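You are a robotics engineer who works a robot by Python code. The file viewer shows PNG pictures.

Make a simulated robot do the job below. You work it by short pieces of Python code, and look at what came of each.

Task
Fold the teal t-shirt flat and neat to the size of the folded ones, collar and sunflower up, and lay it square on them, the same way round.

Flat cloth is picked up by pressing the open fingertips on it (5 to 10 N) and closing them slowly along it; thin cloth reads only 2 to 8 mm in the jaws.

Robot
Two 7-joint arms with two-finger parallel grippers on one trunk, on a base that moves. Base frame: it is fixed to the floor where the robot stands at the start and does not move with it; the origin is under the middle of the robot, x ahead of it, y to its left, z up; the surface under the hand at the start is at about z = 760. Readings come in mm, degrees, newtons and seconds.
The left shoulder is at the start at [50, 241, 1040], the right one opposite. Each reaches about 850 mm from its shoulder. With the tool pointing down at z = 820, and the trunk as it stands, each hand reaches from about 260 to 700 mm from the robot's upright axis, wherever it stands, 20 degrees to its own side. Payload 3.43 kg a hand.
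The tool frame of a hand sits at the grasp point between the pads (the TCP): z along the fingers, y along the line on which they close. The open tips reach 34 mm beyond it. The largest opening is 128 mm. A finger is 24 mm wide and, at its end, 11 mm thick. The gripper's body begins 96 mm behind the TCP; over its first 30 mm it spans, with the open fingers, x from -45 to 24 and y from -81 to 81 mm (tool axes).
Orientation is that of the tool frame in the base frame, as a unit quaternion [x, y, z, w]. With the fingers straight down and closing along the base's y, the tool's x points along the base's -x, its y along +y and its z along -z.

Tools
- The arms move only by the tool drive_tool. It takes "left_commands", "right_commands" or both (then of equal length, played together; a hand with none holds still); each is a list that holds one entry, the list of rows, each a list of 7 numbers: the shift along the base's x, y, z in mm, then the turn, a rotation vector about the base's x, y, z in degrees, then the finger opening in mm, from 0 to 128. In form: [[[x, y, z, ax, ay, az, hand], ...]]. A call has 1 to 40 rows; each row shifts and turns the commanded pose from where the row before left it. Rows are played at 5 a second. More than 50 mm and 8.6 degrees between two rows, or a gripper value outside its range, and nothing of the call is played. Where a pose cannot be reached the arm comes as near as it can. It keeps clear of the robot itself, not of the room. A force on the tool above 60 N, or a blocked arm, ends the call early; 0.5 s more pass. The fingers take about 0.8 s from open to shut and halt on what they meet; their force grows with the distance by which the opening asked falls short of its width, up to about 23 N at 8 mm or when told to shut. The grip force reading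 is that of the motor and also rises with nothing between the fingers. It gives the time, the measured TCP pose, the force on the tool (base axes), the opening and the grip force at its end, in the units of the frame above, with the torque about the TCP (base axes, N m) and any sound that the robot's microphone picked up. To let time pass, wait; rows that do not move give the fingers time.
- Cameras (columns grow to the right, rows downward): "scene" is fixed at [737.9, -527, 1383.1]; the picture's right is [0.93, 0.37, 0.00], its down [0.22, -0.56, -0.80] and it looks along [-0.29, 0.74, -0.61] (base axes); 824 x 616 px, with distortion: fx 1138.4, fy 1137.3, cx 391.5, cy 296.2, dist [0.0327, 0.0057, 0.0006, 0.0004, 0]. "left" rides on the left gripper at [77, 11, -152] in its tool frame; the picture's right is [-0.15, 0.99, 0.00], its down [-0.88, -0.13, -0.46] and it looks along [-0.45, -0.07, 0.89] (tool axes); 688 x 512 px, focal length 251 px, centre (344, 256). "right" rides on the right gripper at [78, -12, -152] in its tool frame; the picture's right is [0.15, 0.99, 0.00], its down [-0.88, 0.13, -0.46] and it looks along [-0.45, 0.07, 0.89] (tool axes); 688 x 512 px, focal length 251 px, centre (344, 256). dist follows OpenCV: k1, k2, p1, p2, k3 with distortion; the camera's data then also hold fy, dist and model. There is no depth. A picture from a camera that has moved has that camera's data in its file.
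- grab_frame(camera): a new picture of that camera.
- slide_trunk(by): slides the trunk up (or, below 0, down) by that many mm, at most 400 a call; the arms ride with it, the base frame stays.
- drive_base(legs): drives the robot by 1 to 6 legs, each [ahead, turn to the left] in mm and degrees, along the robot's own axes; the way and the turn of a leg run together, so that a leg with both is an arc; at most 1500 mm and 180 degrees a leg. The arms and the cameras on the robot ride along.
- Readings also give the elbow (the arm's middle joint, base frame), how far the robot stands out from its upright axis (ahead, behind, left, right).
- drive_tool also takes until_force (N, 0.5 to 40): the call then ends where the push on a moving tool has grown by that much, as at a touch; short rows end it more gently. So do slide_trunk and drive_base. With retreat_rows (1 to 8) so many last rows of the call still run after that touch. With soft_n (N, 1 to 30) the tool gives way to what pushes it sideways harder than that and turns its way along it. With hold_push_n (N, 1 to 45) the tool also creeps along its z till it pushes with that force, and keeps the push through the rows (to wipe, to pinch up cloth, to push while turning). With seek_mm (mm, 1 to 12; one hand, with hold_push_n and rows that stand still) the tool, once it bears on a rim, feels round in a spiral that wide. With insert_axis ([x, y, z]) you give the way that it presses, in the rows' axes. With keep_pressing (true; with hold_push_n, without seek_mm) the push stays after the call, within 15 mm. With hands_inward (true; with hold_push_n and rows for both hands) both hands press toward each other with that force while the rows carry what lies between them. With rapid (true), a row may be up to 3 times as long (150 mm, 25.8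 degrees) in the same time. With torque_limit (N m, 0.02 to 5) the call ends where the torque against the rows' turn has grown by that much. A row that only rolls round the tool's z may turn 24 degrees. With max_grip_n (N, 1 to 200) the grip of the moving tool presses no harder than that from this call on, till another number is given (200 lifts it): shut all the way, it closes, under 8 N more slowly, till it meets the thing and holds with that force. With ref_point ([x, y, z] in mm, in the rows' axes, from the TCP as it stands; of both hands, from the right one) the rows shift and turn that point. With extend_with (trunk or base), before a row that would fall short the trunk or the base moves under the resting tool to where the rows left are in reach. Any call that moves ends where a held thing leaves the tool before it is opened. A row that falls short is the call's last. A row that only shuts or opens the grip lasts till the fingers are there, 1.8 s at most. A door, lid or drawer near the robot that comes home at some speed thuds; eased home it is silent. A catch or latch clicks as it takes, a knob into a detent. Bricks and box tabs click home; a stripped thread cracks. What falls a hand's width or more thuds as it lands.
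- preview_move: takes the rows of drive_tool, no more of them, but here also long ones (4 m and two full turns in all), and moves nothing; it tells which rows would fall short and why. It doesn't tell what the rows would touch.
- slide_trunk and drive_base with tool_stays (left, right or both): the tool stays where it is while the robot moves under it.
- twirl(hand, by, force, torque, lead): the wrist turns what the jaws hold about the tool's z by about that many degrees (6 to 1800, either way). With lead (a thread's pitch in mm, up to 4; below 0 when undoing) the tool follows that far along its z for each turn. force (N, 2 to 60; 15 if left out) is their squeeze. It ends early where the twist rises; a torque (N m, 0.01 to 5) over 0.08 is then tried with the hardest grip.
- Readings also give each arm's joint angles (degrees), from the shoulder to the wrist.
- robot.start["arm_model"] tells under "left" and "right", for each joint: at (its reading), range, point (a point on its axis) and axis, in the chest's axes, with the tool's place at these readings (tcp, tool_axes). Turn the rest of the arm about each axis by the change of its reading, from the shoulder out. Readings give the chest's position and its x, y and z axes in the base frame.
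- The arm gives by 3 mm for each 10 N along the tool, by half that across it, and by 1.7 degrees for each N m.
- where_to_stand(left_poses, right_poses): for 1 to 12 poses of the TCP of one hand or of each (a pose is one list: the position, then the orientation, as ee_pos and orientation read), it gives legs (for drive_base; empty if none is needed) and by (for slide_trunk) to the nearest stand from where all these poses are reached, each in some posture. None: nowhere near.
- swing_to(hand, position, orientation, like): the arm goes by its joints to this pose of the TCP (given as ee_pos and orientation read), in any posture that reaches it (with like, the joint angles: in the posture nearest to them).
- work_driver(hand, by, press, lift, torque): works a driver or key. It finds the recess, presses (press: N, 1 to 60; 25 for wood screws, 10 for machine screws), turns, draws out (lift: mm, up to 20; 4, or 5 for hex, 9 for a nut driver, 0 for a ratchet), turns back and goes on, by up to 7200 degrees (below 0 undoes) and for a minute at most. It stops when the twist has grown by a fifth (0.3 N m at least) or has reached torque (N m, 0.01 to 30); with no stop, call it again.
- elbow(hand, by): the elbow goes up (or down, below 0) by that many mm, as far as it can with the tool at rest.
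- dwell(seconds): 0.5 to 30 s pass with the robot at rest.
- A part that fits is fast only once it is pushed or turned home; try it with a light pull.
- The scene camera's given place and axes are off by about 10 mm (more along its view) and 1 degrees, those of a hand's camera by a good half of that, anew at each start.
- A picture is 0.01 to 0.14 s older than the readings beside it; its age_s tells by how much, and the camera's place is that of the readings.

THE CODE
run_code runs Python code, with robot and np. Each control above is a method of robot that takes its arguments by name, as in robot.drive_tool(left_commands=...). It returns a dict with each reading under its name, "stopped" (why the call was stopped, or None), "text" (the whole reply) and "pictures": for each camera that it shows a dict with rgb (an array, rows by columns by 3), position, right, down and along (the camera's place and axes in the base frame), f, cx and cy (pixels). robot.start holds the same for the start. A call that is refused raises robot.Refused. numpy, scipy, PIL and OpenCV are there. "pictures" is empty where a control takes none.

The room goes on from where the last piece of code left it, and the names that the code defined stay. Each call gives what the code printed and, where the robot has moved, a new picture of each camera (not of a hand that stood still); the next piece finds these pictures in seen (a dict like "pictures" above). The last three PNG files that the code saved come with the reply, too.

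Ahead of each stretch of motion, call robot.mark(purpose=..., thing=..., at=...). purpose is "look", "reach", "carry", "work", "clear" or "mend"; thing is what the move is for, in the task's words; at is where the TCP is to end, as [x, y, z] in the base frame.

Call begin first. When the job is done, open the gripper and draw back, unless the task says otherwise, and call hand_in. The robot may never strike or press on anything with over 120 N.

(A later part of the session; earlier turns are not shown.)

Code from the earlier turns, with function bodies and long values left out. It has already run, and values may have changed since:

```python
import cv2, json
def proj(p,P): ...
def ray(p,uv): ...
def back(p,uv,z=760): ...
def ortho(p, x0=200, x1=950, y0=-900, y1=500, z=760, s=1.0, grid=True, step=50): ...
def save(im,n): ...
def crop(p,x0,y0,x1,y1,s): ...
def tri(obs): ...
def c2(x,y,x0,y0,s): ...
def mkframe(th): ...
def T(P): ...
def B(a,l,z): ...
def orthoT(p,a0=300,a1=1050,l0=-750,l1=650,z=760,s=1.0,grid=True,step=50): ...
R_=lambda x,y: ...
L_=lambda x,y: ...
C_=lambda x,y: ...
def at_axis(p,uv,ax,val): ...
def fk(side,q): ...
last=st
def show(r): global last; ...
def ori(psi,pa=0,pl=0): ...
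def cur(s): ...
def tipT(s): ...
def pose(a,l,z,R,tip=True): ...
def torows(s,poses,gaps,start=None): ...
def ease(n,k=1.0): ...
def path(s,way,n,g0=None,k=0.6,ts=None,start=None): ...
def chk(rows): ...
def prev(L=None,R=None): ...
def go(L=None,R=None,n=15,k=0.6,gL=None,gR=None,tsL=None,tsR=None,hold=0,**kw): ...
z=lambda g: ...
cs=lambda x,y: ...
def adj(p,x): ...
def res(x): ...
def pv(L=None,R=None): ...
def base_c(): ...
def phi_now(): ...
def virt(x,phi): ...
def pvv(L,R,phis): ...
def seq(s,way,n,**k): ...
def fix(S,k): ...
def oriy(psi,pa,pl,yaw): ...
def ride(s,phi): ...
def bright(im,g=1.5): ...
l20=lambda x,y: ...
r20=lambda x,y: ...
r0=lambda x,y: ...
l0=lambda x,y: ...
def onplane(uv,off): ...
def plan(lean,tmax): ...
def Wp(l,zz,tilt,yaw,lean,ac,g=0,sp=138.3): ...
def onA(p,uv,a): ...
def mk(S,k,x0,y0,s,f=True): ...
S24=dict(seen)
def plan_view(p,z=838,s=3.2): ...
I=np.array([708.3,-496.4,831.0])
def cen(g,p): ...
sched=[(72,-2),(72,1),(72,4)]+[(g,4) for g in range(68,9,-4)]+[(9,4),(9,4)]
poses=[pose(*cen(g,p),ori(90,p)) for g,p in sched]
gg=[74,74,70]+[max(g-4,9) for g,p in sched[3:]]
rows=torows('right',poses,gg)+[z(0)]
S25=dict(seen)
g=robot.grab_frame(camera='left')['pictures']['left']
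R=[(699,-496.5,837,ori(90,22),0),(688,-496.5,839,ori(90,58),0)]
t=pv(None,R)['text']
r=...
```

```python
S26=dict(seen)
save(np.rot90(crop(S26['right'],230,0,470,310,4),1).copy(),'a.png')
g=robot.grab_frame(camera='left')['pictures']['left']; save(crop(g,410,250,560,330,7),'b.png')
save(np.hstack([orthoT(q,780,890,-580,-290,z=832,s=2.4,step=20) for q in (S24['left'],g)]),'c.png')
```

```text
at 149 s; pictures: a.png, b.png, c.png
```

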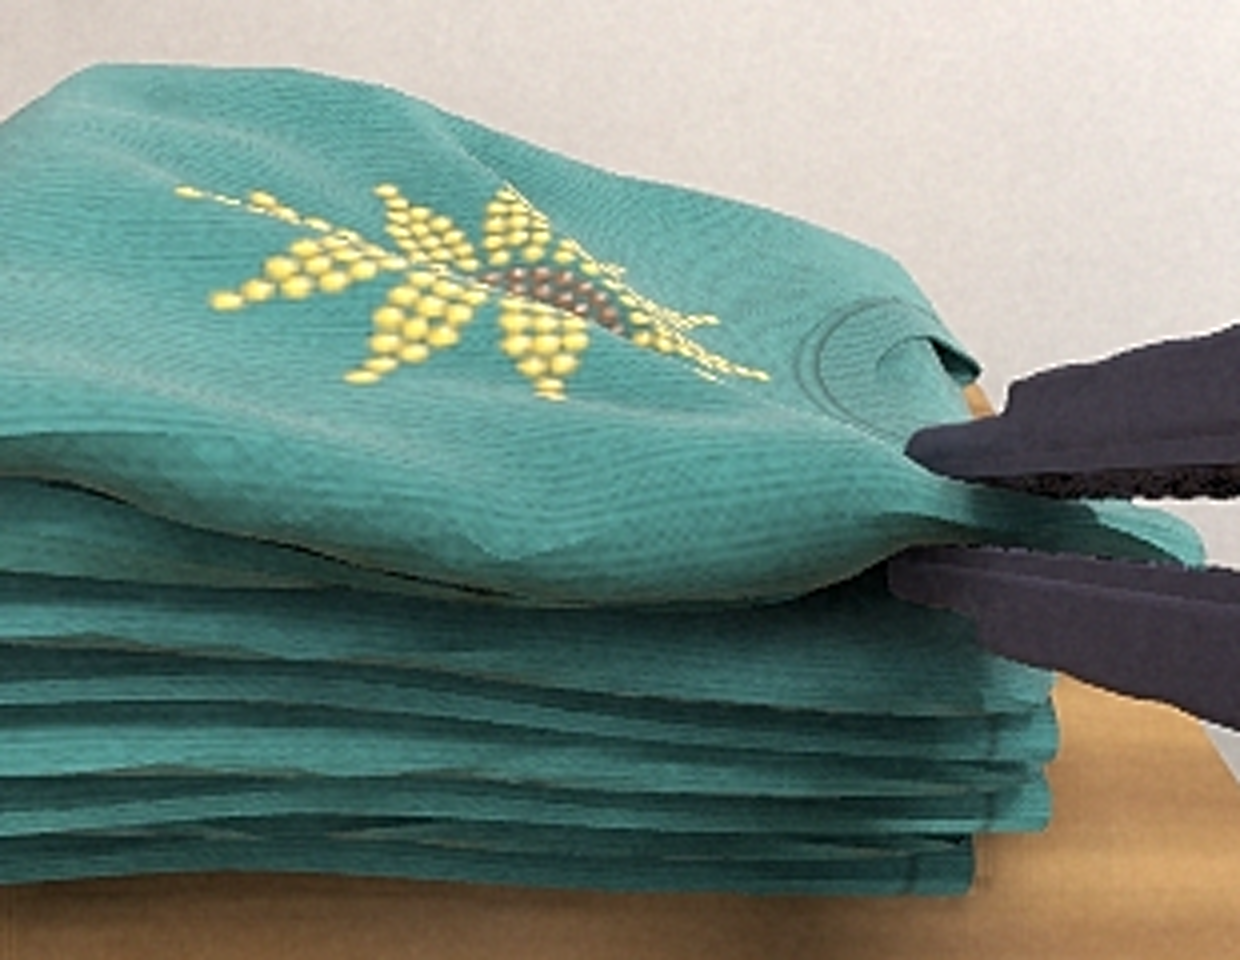

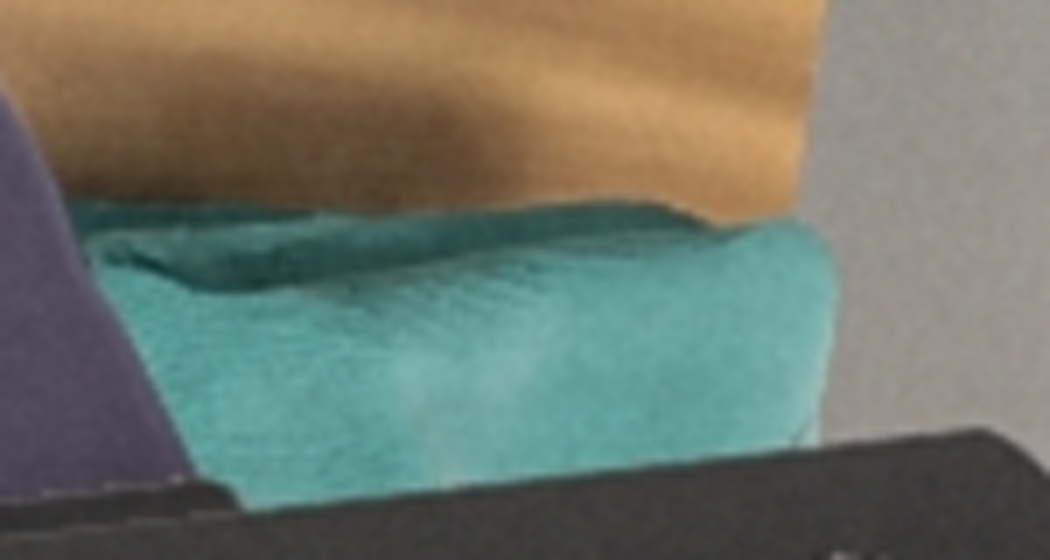

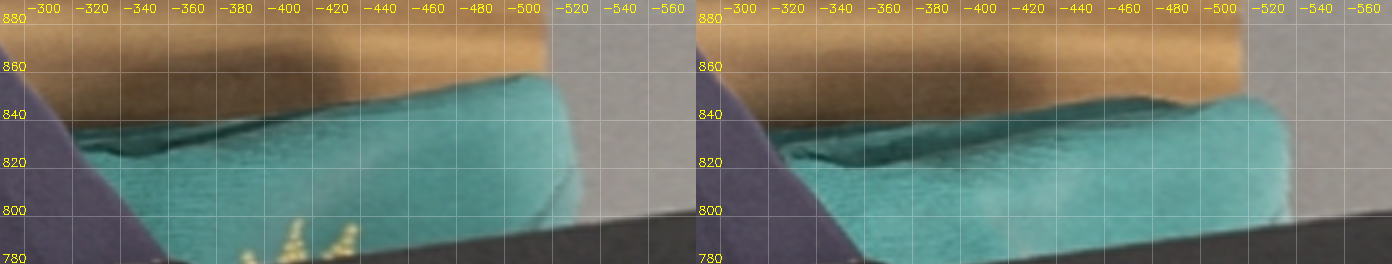

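```python
R=[(692,-496,842,ori(90,58),22),(695,-496,848,ori(90,58),36),(672,-496,850,ori(90,54),40),(640,-496,856,ori(90,46),40),(640,-490,885,ori(90,30),30),(672,-480,895,ori(90,6),20)]
t=pv(None,R)['text']; print(t)
if 'every' in t: r=go(R=R,n=18,k=0.1,gR=14,tsR=[0,.1,.22,.38,.54,.72,1]); print(tipT('right'))
```

```text
every row is in reach
right max step (np.float64(13.9), np.float64(5.2))
stopped: None t 153.1
left T [ 855.9 -162.5  962.1] z [ 0.43 -0.23 -0.87] x [0.86 0.39 0.32] F [-1.   0.4  2.2] gap 37.8 gf 0.0 q [115.6, 14.2, -112.9, 60.5, 102.6, -64.8, -95.1] elb [ 592.  145. 1163.]
right T [ 668.1 -480.5  928.1] z [ 0.1   0.   -0.99] x [0. 1. 0.] F [-1.2  2.   0.4] gap 20.5 gf 0.0 q [98.7, 32.0, -80.9, 58.9, -91.5, 99.6, -82.1] elb [ 354. -501. 1083.]
chest [ 182.2  -27.9 1038.2] base [167.3, -71.7, -34.1]
[ 671.60378048 -480.44589696  894.28391683]
at 153 s; pictures: scene, right
```

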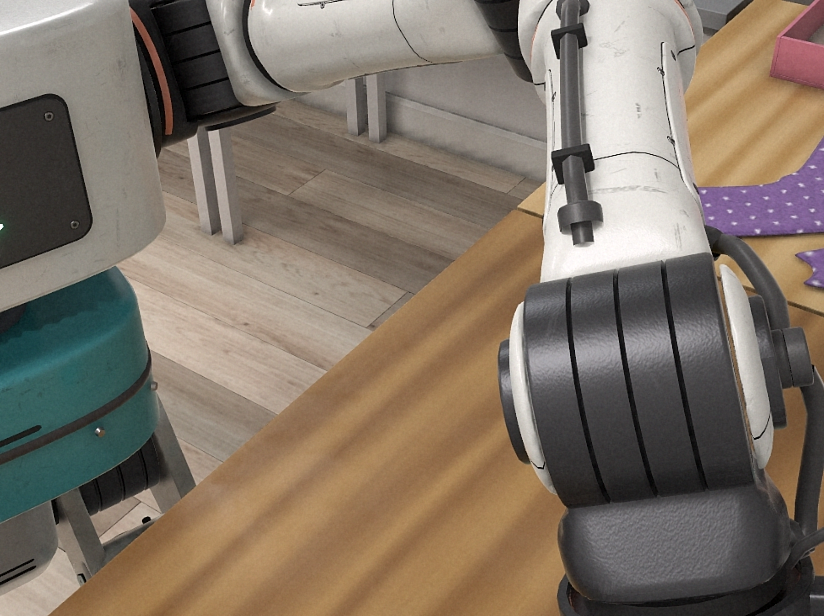

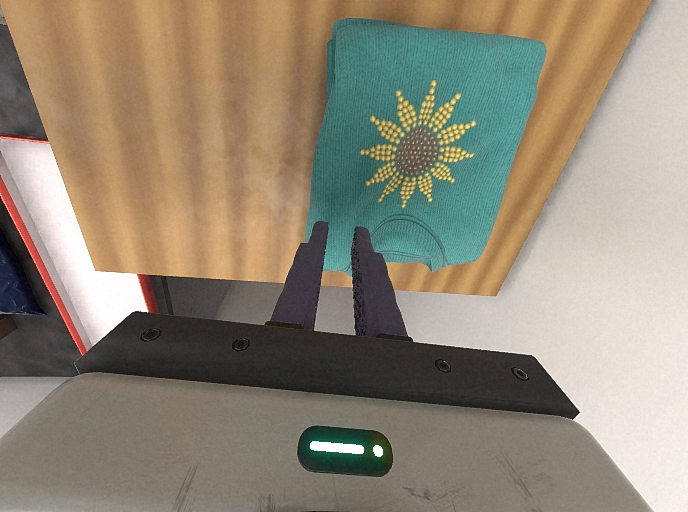

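```python
S27=dict(seen)
save(plan_view(fix(S27,'right'),z=838),'a.png'); print(T(S27['right']['position']).round())
g27=robot.grab_frame(camera='left')['pictures']['left']; save(orthoT(g27,780,890,-580,-290,z=832,s=3.2,step=20),'b.png')
```

```text
[ 641. -403. 1078.]
at 153 s; pictures: a.png, b.png
```

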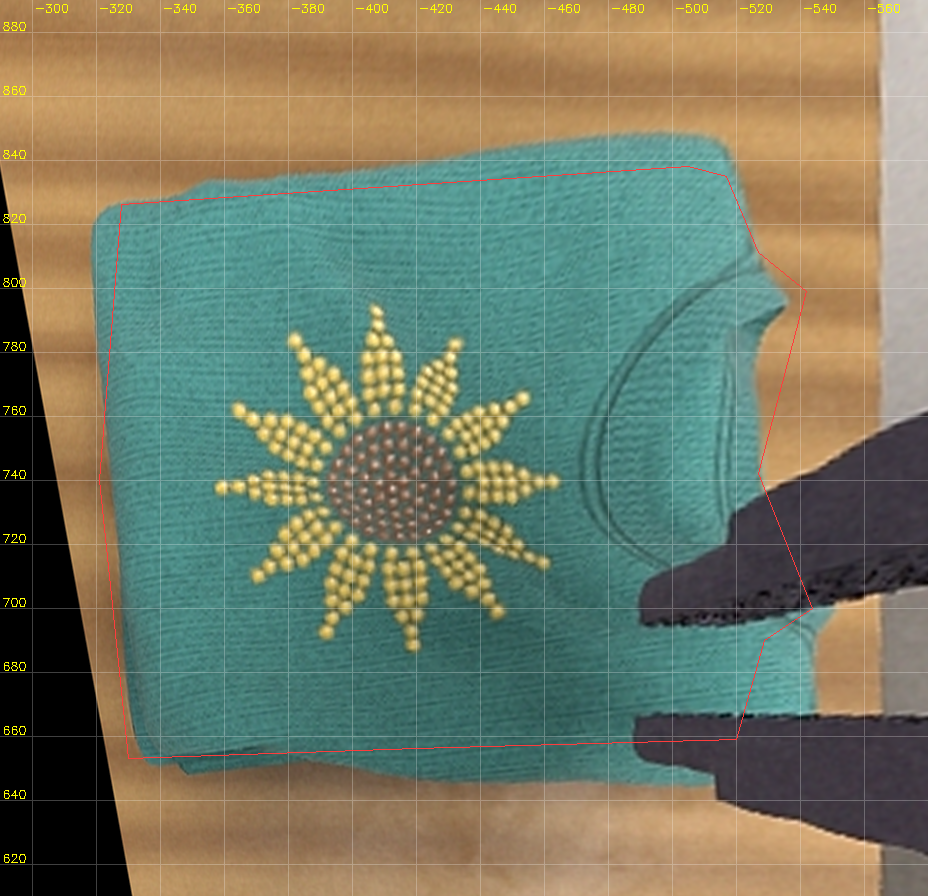

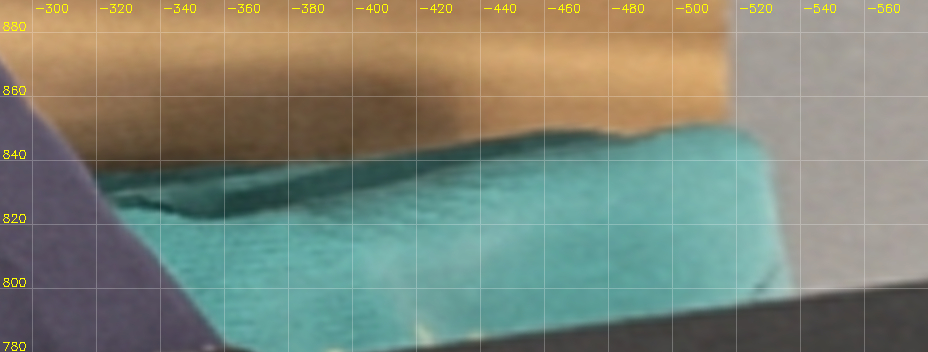

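```python
robot.mark(purpose='clear',thing='folded teal t-shirt',at=B(610,-500,960).tolist())
R=[(615,-505,925,ori(90,12),70)]
t=pv(None,R)['text']; print(t)
if 'every' in t: r=go(R=R,n=7,k=0.8,gR=22)
```

```text
every row is in reach
right max step (np.float64(14.8), np.float64(1.2))
stopped: None t 154.9
left T [ 856.  -162.2  962.1] z [ 0.43 -0.23 -0.87] x [0.86 0.39 0.32] F [-1.4 -1.3  2. ] gap 37.8 gf 0.0 q [115.5, 14.3, -112.9, 60.5, 102.6, -64.8, -95.1] elb [ 592.  145. 1163.]
right T [ 607.5 -505.4  958.2] z [ 0.21  0.   -0.98] x [0. 1. 0.] F [-0.   0.8  0. ] gap 70.6 gf 0.1 q [99.9, 48.0, -77.2, 79.2, -89.6, 99.3, -77.5] elb [ 281. -549. 1081.]
chest [ 182.2  -27.9 1038.2] base [167.3, -71.7, -34.1]
at 155 s; pictures: scene, right
```

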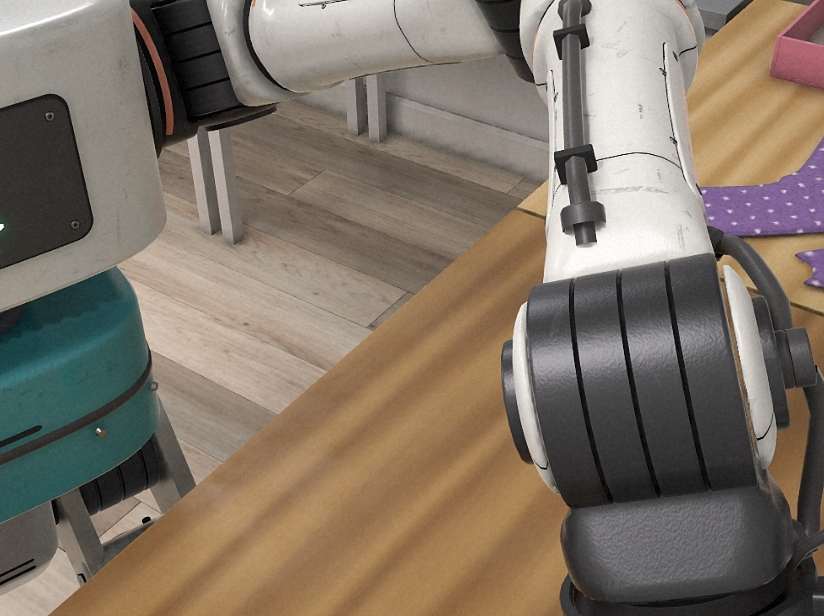

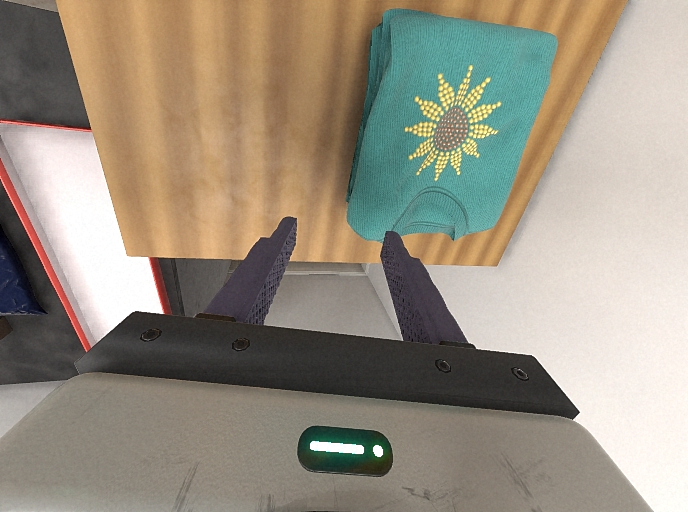

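```python
S28=dict(seen)
from scipy.ndimage import gaussian_filter as gf
def hmap(ps,z0=805,z1=875,box=(620,870,-570,-300),s=1.5,win=7):
    zs=np.arange(z0,z1,1.0); sc_=[]
    for zz in zs:
        ims=[]
        for p in ps:
            im=orthoT(p,*box,z=zz,s=s,grid=False).astype(np.float32).mean(2); im=gf(im,0.7); im=im-gf(im,4); ims.append(im)
        tot=0
        for i in range(len(ims)-1):
            a,b=ims[i],ims[i+1]
            tot=tot+gf(a*b,win)/np.sqrt(gf(a*a,win)*gf(b*b,win)+1e-3)
        sc_.append(tot/(len(ims)-1))
    sc_=np.array(sc_); return zs[sc_.argmax(0)],sc_.max(0)
def showh(Hm,Q,box=(620,870,-570,-300),s=1.5,thr=0.35):
    im=cv2.applyColorMap(np.clip((Hm-812)/50*255,0,255).astype(np.uint8),cv2.COLORMAP_TURBO)[...,::-1].copy(); im[Q<thr]=40
    im=cv2.resize(im,None,fx=2.2,fy=2.2,interpolation=cv2.INTER_NEAREST)
    for a in range(650,860,20):
        for l in range(-540,-310,20):
            i,j=int((box[1]-a)*s),int((box[3]-l)*s)
            if Q[i,j]>thr: cv2.putText(im,str(int(Hm[i,j]-812)),(int(j*2.2)-10,int(i*2.2)+5),0,0.55,(0,0,0),2)
    return im
Hm,Q=hmap([S27['right'],S28['right']])
save(showh(Hm,Q),'a.png'); save(plan_view(fix(S28,'right'),z=838),'b.png'); save(crop(S28['right'],330,0,570,250,4.5),'c.png')
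```

```text
at 155 s; pictures: a.png, b.png, c.png
```

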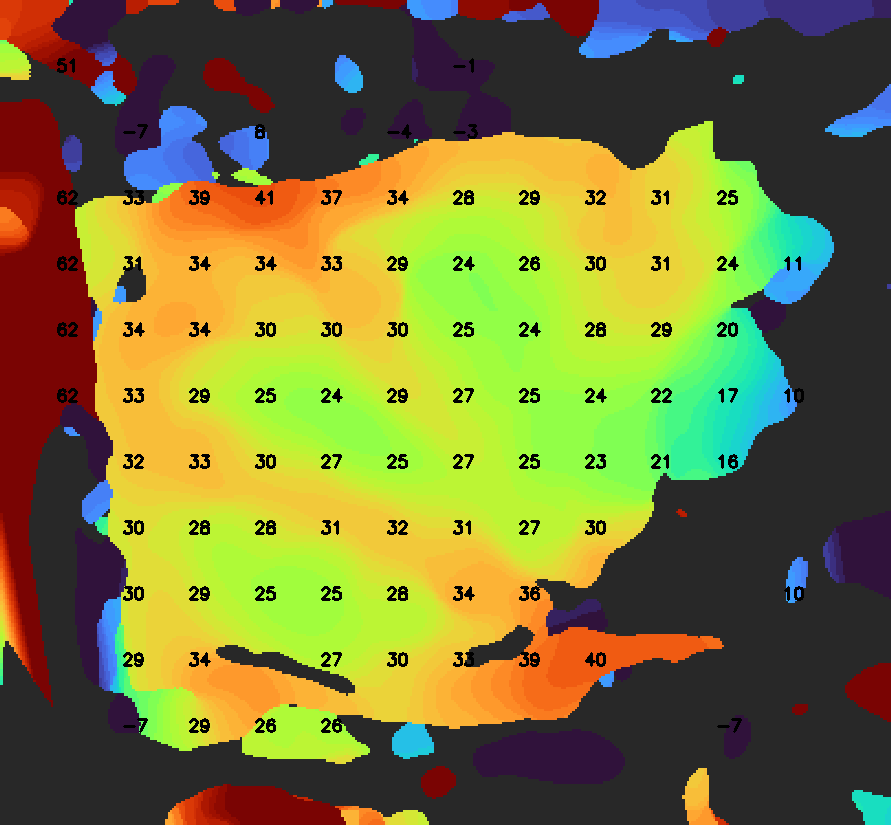

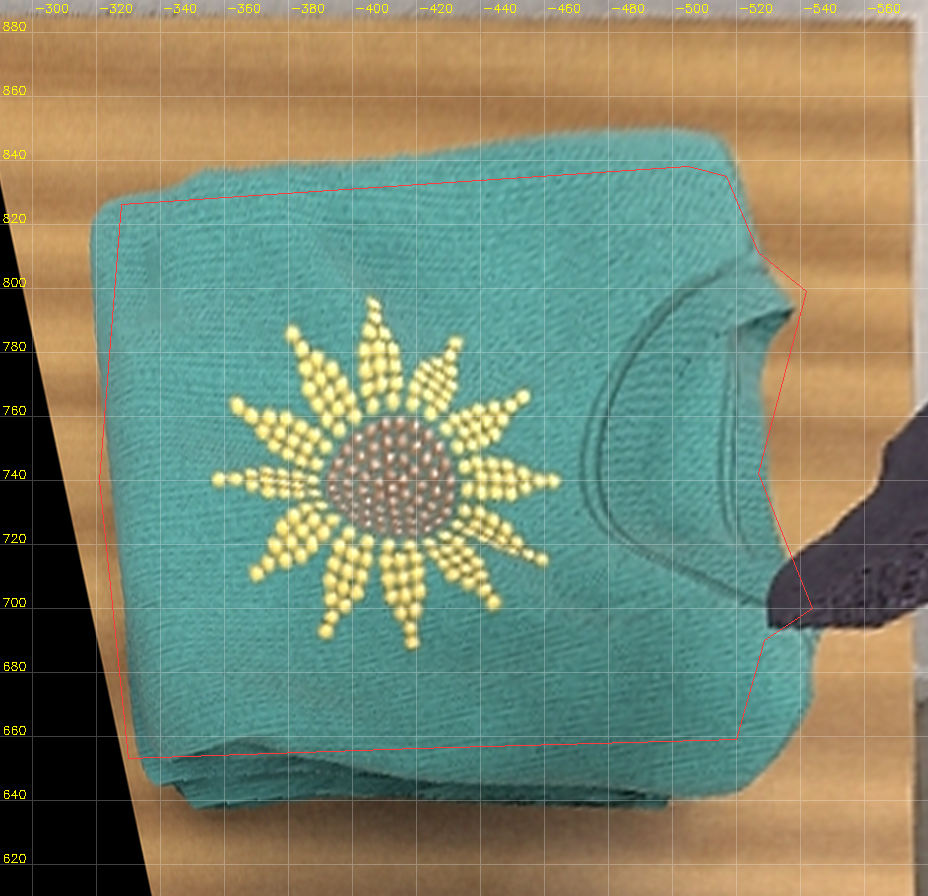

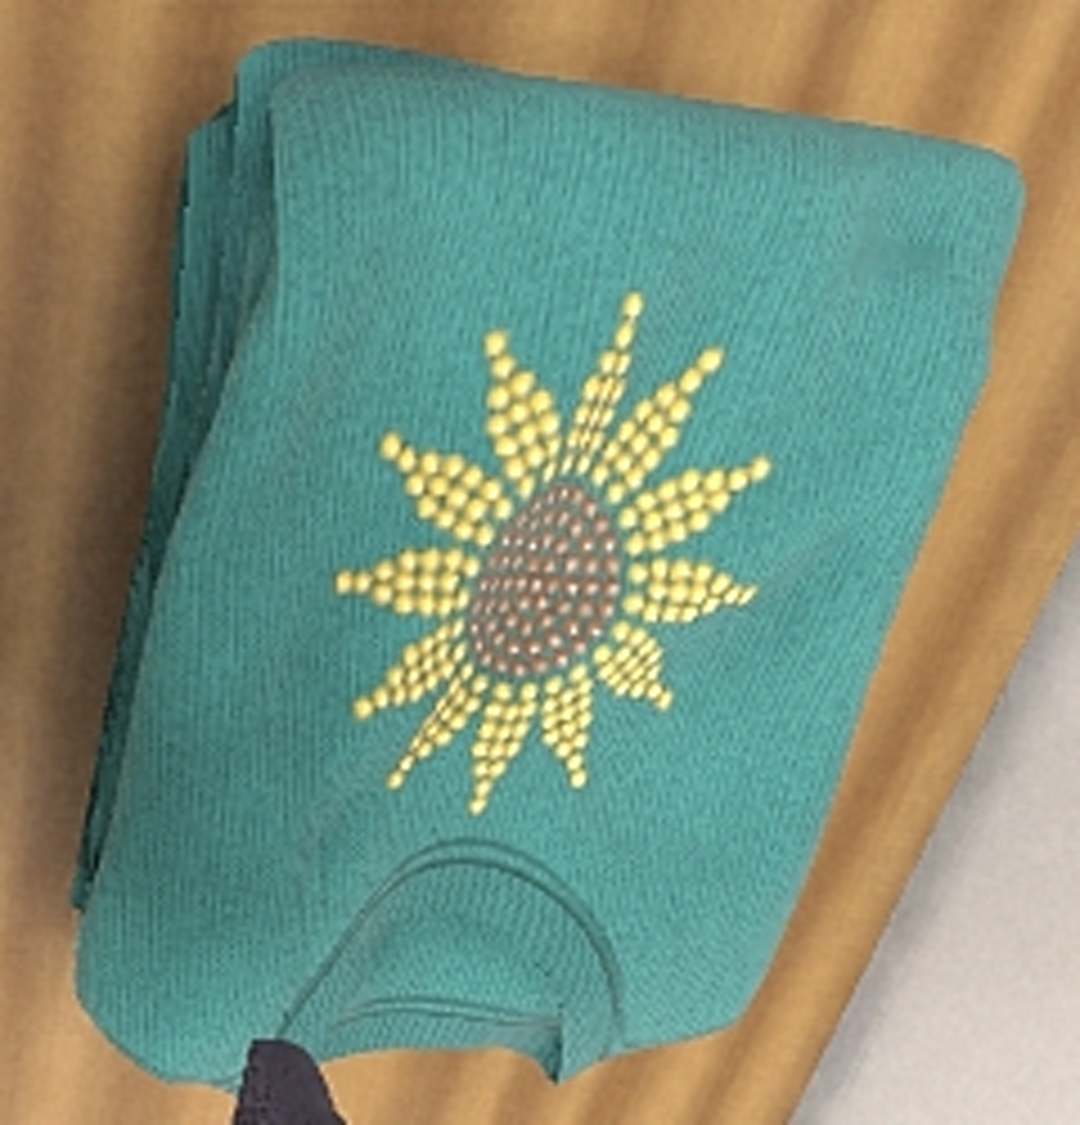

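```python
robot.mark(purpose='mend',thing='folded teal t-shirt shoulder',at=B(666,-492,872).tolist())
I=np.array([690.,-492,840.5])
p0=7
R=[(655,-495,885,ori(90,8),52),(*cen(50,p0)+[0,0,12],ori(90,p0),50),(*cen(50,p0),ori(90,p0),50)]
t=pv(None,R)['text']; print(t)
r=go(R=R,n=10,k=0.8,gR=70); print(tipT('right'))
sched=[(g,p0) for g in range(46,9,-4)]+[(7,p0),(6,p0)]
poses=[pose(*cen(g,p),ori(90,p)) for g,p in sched]
gg=[max(g-4,9) for g,p in sched]
rows=torows('right',poses,gg)+[z(0)]
r=robot.drive_tool(right_commands=[rows]); show(r); print(tipT('right'))
```

```text
every row is in reach
right max step (np.float64(14.8), np.float64(1.0))
stopped: None t 157.4
left T [ 856.  -162.2  962. ] z [ 0.43 -0.23 -0.87] x [0.86 0.39 0.32] F [-0.5 -0.4  1. ] gap 37.8 gf 0.1 q [115.5, 14.2, -112.9, 60.5, 102.6, -64.8, -95.1] elb [ 592.  145. 1163.]
right T [ 661.5 -491.6  871.4] z [ 0.13 -0.   -0.99] x [-0.  1. -0.] F [-0.9  1.4  0.6] gap 50.4 gf 0.1 q [92.6, 36.8, -81.3, 65.5, -93.7, 93.2, -81.2] elb [ 338. -518. 1053.]
chest [ 182.3  -27.9 1038.2] base [167.3, -71.7, -34.1]
[ 665.82197003 -491.75424091  837.67020102]
stopped: None t 161.2
left T [ 855.9 -162.1  962.2] z [ 0.43 -0.23 -0.87] x [0.86 0.39 0.32] F [-0.5 -0.5  1. ] gap 37.8 gf 0.1 q [115.6, 14.2, -112.9, 60.5, 102.6, -64.8, -95.1] elb [ 592.  145. 1163.]
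right T [ 682.2 -491.5  873.8] z [ 0.12 -0.   -0.99] x [ 0.  1. -0.] F [-0.7  2.3  2.4] gap 9.7 gf 22.9 q [93.2, 31.9, -81.4, 57.2, -94.0, 93.2, -84.2] elb [ 358. -502. 1056.]
chest [ 182.1  -27.7 1038.2] base [167.3, -71.7, -34.1]
[ 686.27563999 -491.51041574  840.04988519]
at 161 s; pictures: scene, right
```

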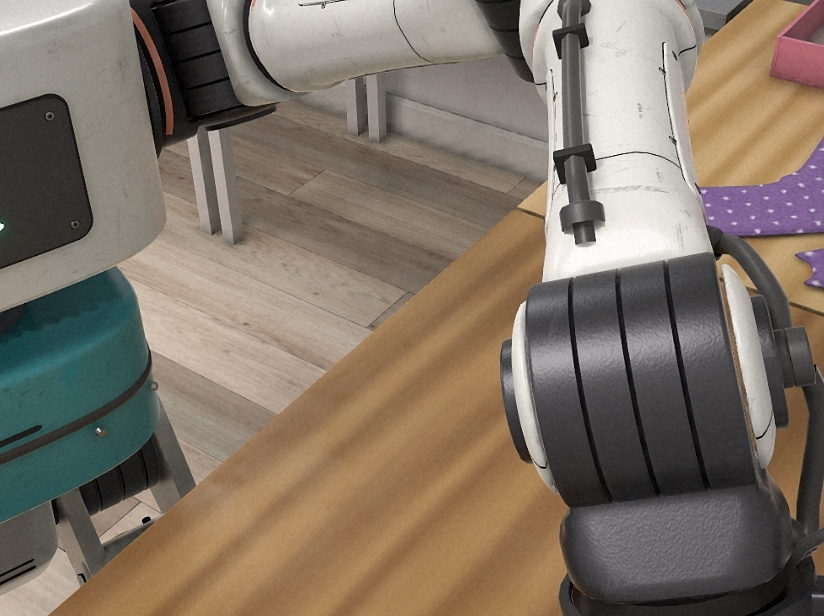

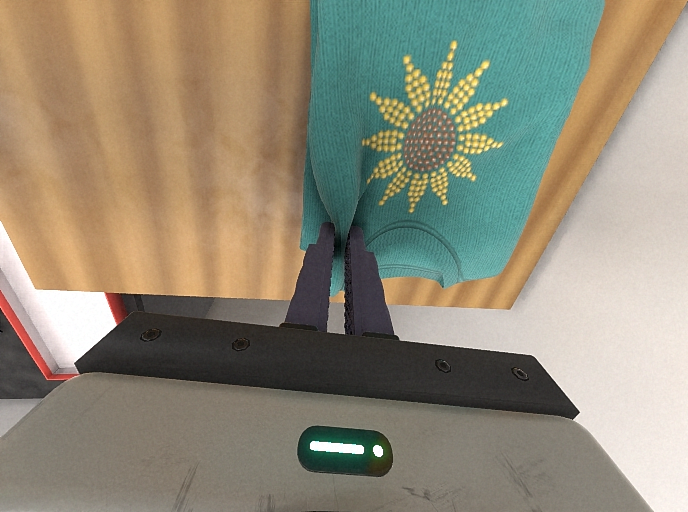

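```python
print(tipT('right'), tipT('left'))
import inspect
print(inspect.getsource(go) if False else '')
S={}
for c in ['scene','right','left']:
    r=robot.grab_frame(camera=c)
    S[c]=r['pictures'][c]
from PIL import Image
Image.fromarray(S['right']['rgb']).resize((1376,1024)).save('/tmp/r.png')
Image.fromarray(S['scene']['rgb']).resize((1236,924)).save('/tmp/s.png')
Image.fromarray(S['left']['rgb']).resize((1376,1024)).save('/tmp/l.png')
print(last.keys())
```

```text
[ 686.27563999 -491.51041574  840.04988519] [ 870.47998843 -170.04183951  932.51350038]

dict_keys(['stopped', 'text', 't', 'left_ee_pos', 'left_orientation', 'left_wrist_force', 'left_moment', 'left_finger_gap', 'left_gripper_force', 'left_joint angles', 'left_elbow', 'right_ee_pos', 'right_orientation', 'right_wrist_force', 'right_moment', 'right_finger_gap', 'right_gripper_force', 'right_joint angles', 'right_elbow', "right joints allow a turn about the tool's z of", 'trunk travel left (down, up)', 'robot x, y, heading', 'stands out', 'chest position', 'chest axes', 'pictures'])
at 161 s; pictures: r.png, s.png, l.png
```

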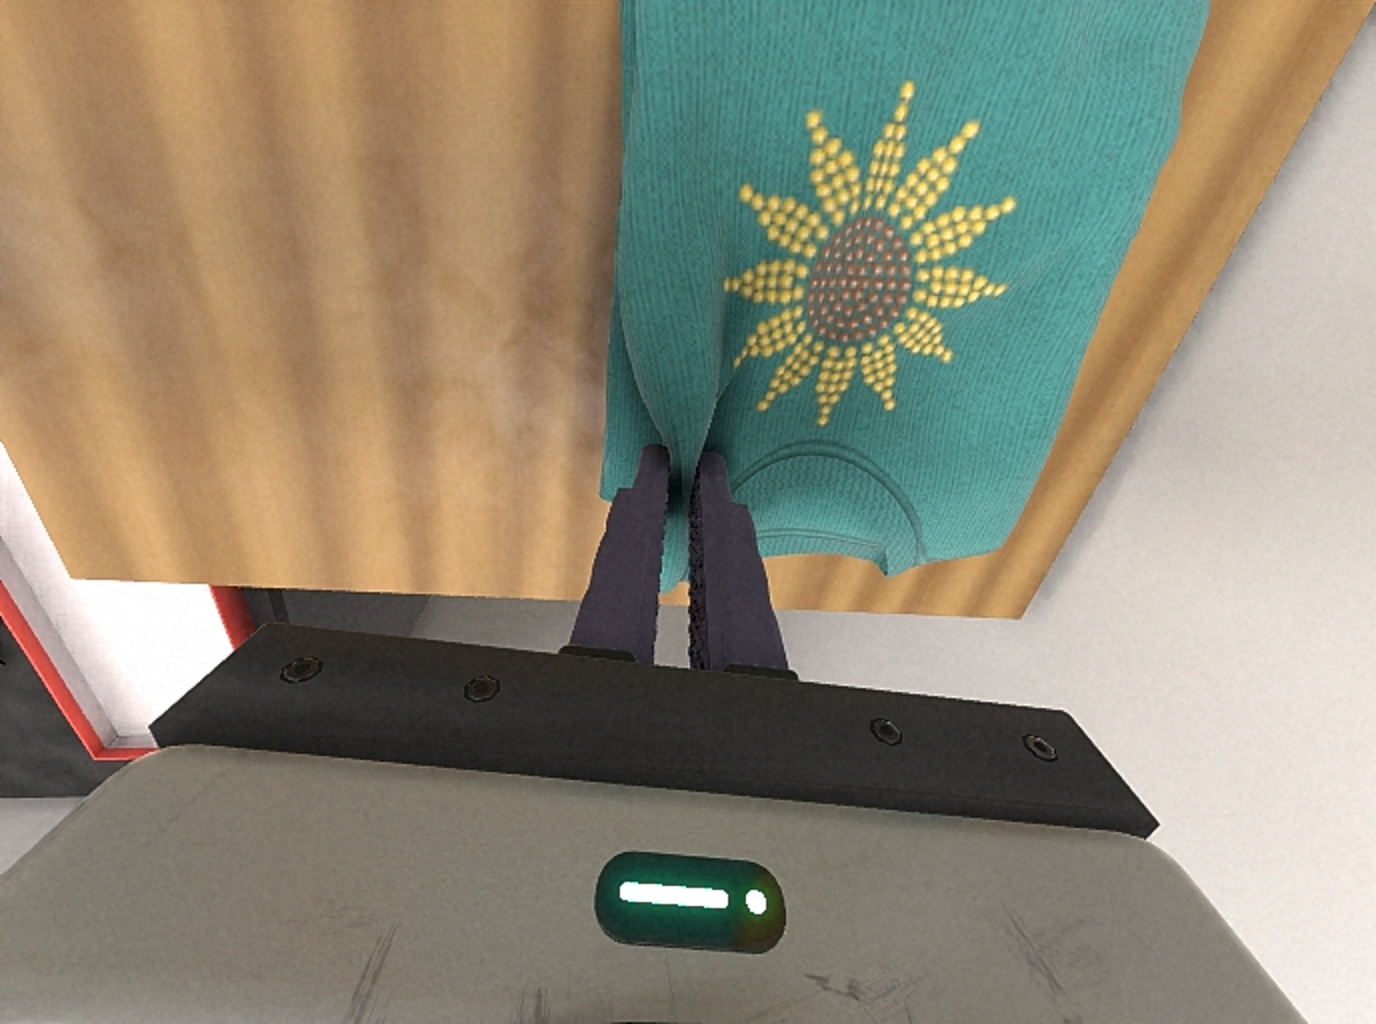

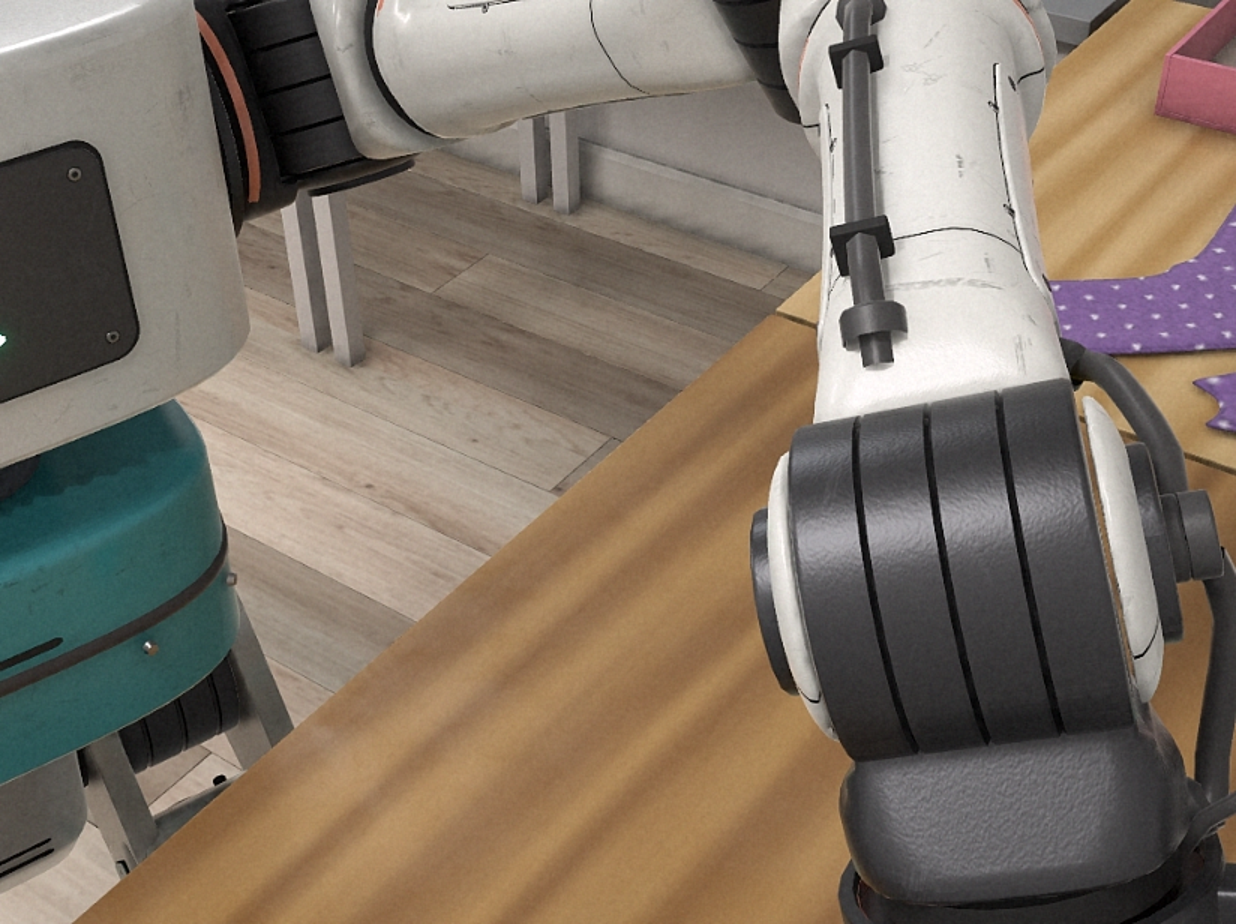

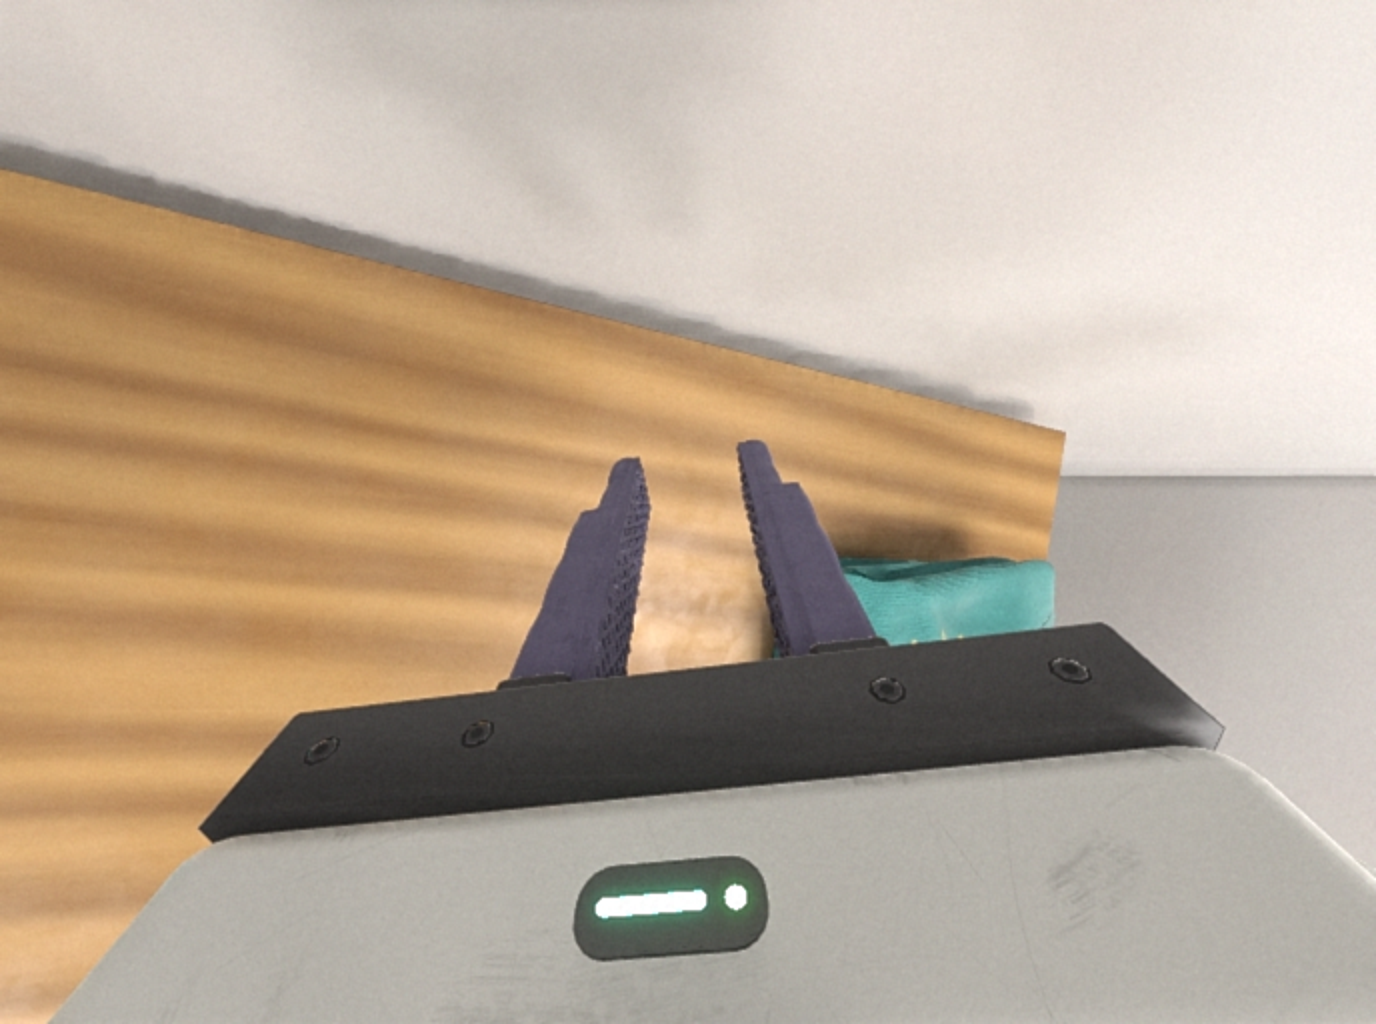

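```python
import inspect
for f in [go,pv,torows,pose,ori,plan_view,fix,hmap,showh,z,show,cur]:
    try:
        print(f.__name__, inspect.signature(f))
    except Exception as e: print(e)
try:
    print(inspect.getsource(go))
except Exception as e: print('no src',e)
pvw=plan_view(fix(S,'right'),z=838)
print(type(pvw))
print(last['right_finger_gap'],last['right_gripper_force'],last['right_wrist_force'])
```

```text
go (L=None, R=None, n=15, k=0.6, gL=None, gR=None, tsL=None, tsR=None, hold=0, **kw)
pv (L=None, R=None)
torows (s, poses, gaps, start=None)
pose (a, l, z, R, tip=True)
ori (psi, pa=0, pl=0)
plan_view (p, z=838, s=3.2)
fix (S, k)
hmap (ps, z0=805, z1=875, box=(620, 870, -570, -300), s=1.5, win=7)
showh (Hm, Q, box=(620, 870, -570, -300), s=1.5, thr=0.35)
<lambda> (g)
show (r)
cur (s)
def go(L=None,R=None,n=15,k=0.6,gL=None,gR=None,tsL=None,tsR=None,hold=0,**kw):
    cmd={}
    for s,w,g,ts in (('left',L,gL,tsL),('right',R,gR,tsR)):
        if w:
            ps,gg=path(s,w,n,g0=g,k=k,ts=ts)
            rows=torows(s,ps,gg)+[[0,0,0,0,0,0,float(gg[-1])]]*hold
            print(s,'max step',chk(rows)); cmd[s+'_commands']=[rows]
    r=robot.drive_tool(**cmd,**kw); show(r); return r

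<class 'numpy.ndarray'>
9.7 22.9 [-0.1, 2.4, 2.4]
at 161 s; pictures: none, as the robot has not moved
```

```python
Image.fromarray(pvw).save('/tmp/plan.png')
W=[(689,-491.5,841,ori(90,23),0),(689,-491.5,842,ori(90,23),30),(686,-492,856,ori(90,23),60),(660,-498,905,ori(90,15),70)]
print(pv(None,W)['text'])
```

```text
every row is in reach
at 161 s; pictures: scene, plan.png
```

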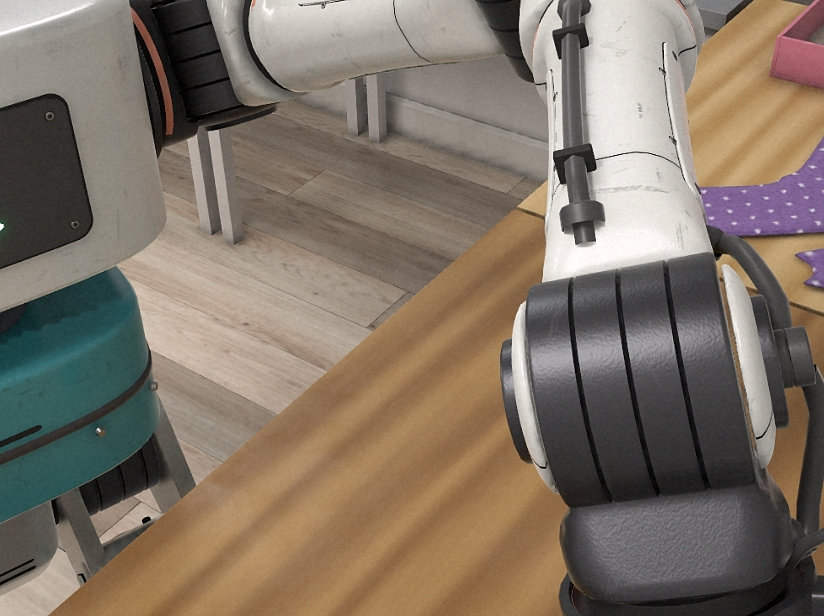

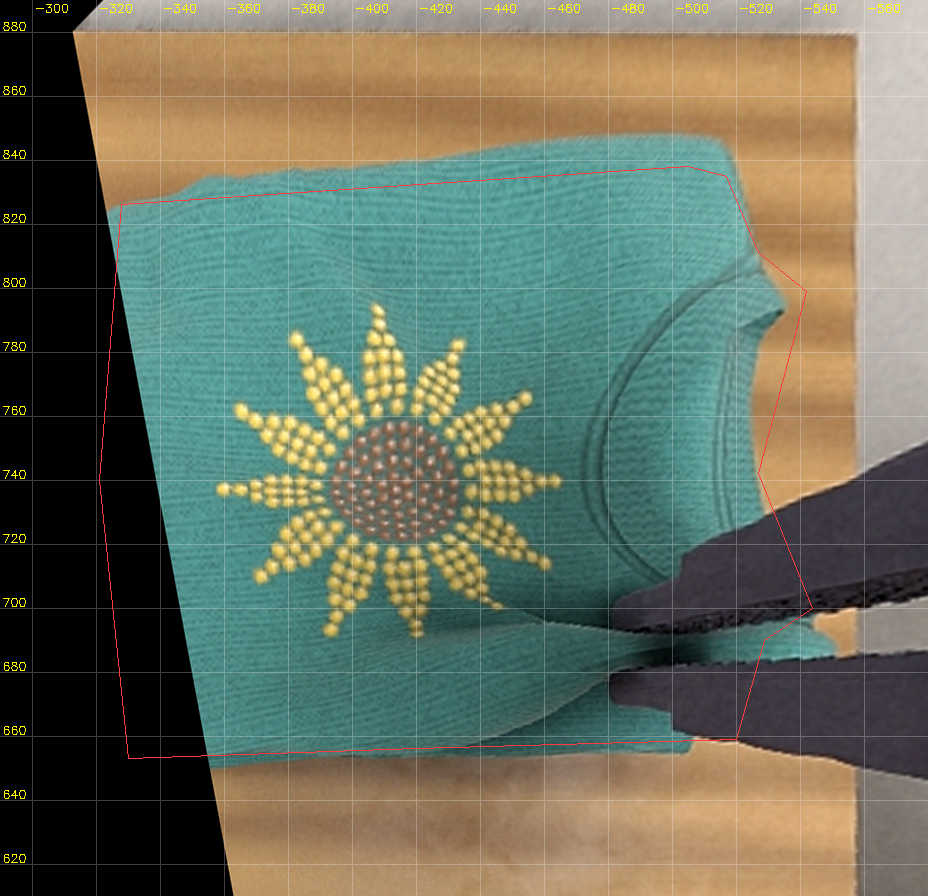

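```python
robot.mark(purpose='mend',thing="teal t-shirt's near shoulder",at=[float(x) for x in pose(690,-491.5,841,ori(90,23))[0]])
ps,gg=path('right',[(690,-491.5,841,ori(90,23),0)],5,g0=0)
rows=torows('right',ps,[0]*5)
rows+= [[0,0,0,0,0,0,22],[0,0,0,0,0,0,30],[0,0,0,0,0,0,30]]
ps2,gg2=path('right',[(688,-491.5,856,ori(90,23),58),(672,-496,895,ori(90,17),64)],8,g0=30,start=ps[-1],ts=[0,0.5,1])
rows+=torows('right',ps2,gg2,start=ps[-1])
print(chk(rows)); print(np.round(rows,1))
r=robot.drive_tool(right_commands=[rows]); show(r); print(tipT('right'))
```

```text
(np.float64(12.7), np.float64(4.3))
[[-0.8  0.2 -0.1 -0.5 -2.1  0.   0. ]
 [-1.3  0.3 -0.2 -0.9 -3.6  0.   0. ]
 [-1.4  0.4 -0.4 -1.1 -4.1  0.   0. ]
 [-1.2  0.3 -0.5 -0.9 -3.6  0.   0. ]
 [-0.7  0.2 -0.4 -0.5 -2.1  0.   0. ]
 [ 0.   0.   0.   0.   0.   0.  22. ]
 [ 0.   0.   0.   0.   0.   0.  30. ]
 [ 0.   0.   0.   0.   0.   0.  30. ]
 [-0.   0.1  0.8 -0.   0.   0.  34.1]
 [-0.3  0.2  2.5 -0.   0.  -0.  40.5]
 [-0.6  0.1  4.9  0.   0.   0.  48.8]
 [-1.   0.1  6.8 -0.   0.  -0.  58. ]
 [-1.9 -0.3  9.9  0.5  1.9  0.  60. ]
 [-4.2 -0.3 12.   0.4  1.7  0.  61.7]
 [-4.3 -0.3 10.9  0.3  1.3  0.  63.1]
 [-3.  -0.2  7.4  0.2  0.8 -0.  64. ]]
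stopped: None t 174.5
left T [ 856.1 -162.3  962. ] z [ 0.43 -0.23 -0.87] x [0.86 0.39 0.32] F [-0.9 -1.   0.6] gap 37.8 gf 0.1 q [115.6, 14.2, -112.9, 60.5, 102.6, -64.8, -95.1] elb [ 592.  145. 1163.]
right T [ 662.6 -496.8  926.9] z [ 0.29  0.   -0.96] x [-0.  1.  0.] F [-1.   0.9  0.1] gap 64.4 gf 0.0 q [95.4, 43.0, -77.2, 74.1, -94.0, 90.1, -78.7] elb [ 308. -537. 1065.]
chest [ 182.3  -27.9 1038.2] base [167.3, -71.7, -34.1]
[ 672.5863177  -496.7516448   894.40790889]
at 174 s; pictures: scene, right
```

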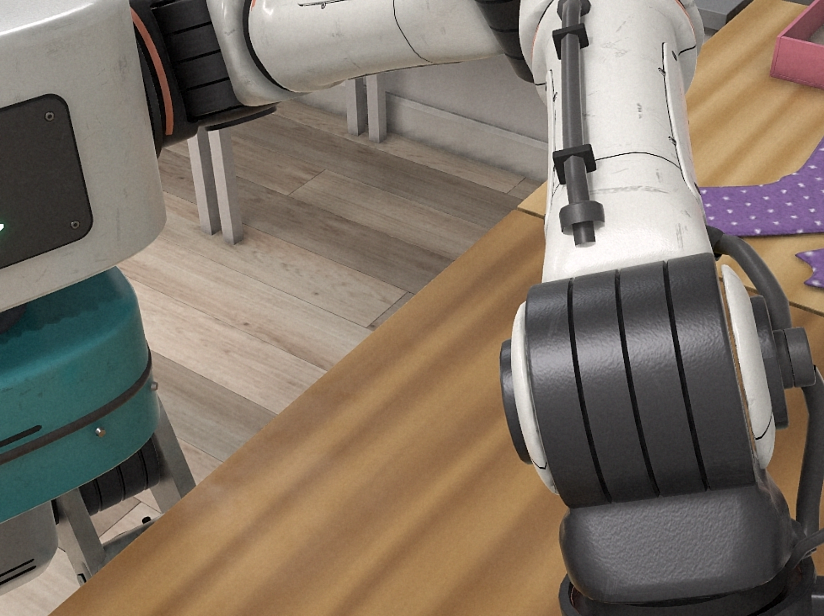

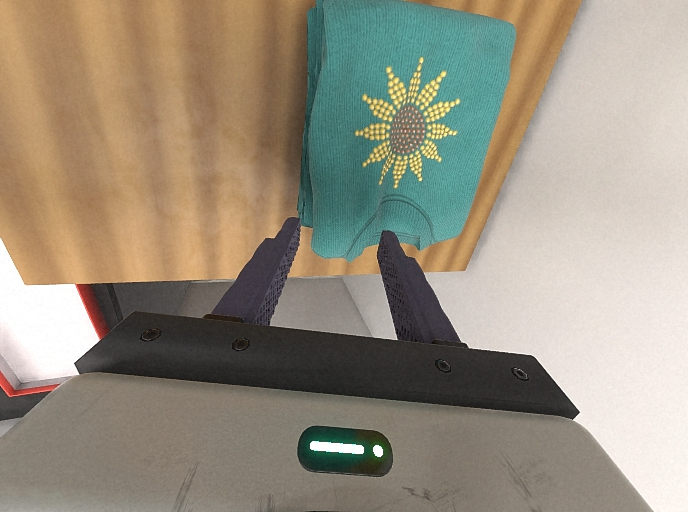

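```python
S30=dict(seen)
Image.fromarray(plan_view(fix(S30,'right'),z=840)).save('/tmp/plan.png')
Image.fromarray(S30['right']['rgb'][0:290,260:560]).resize((1200,1160),Image.LANCZOS).save('/tmp/c.png')
print(T(np.array(S30['right']['position'])))
```

```text
[ 606.95718814 -420.15585414 1069.1       ]
at 174 s; pictures: plan.png, c.png
```

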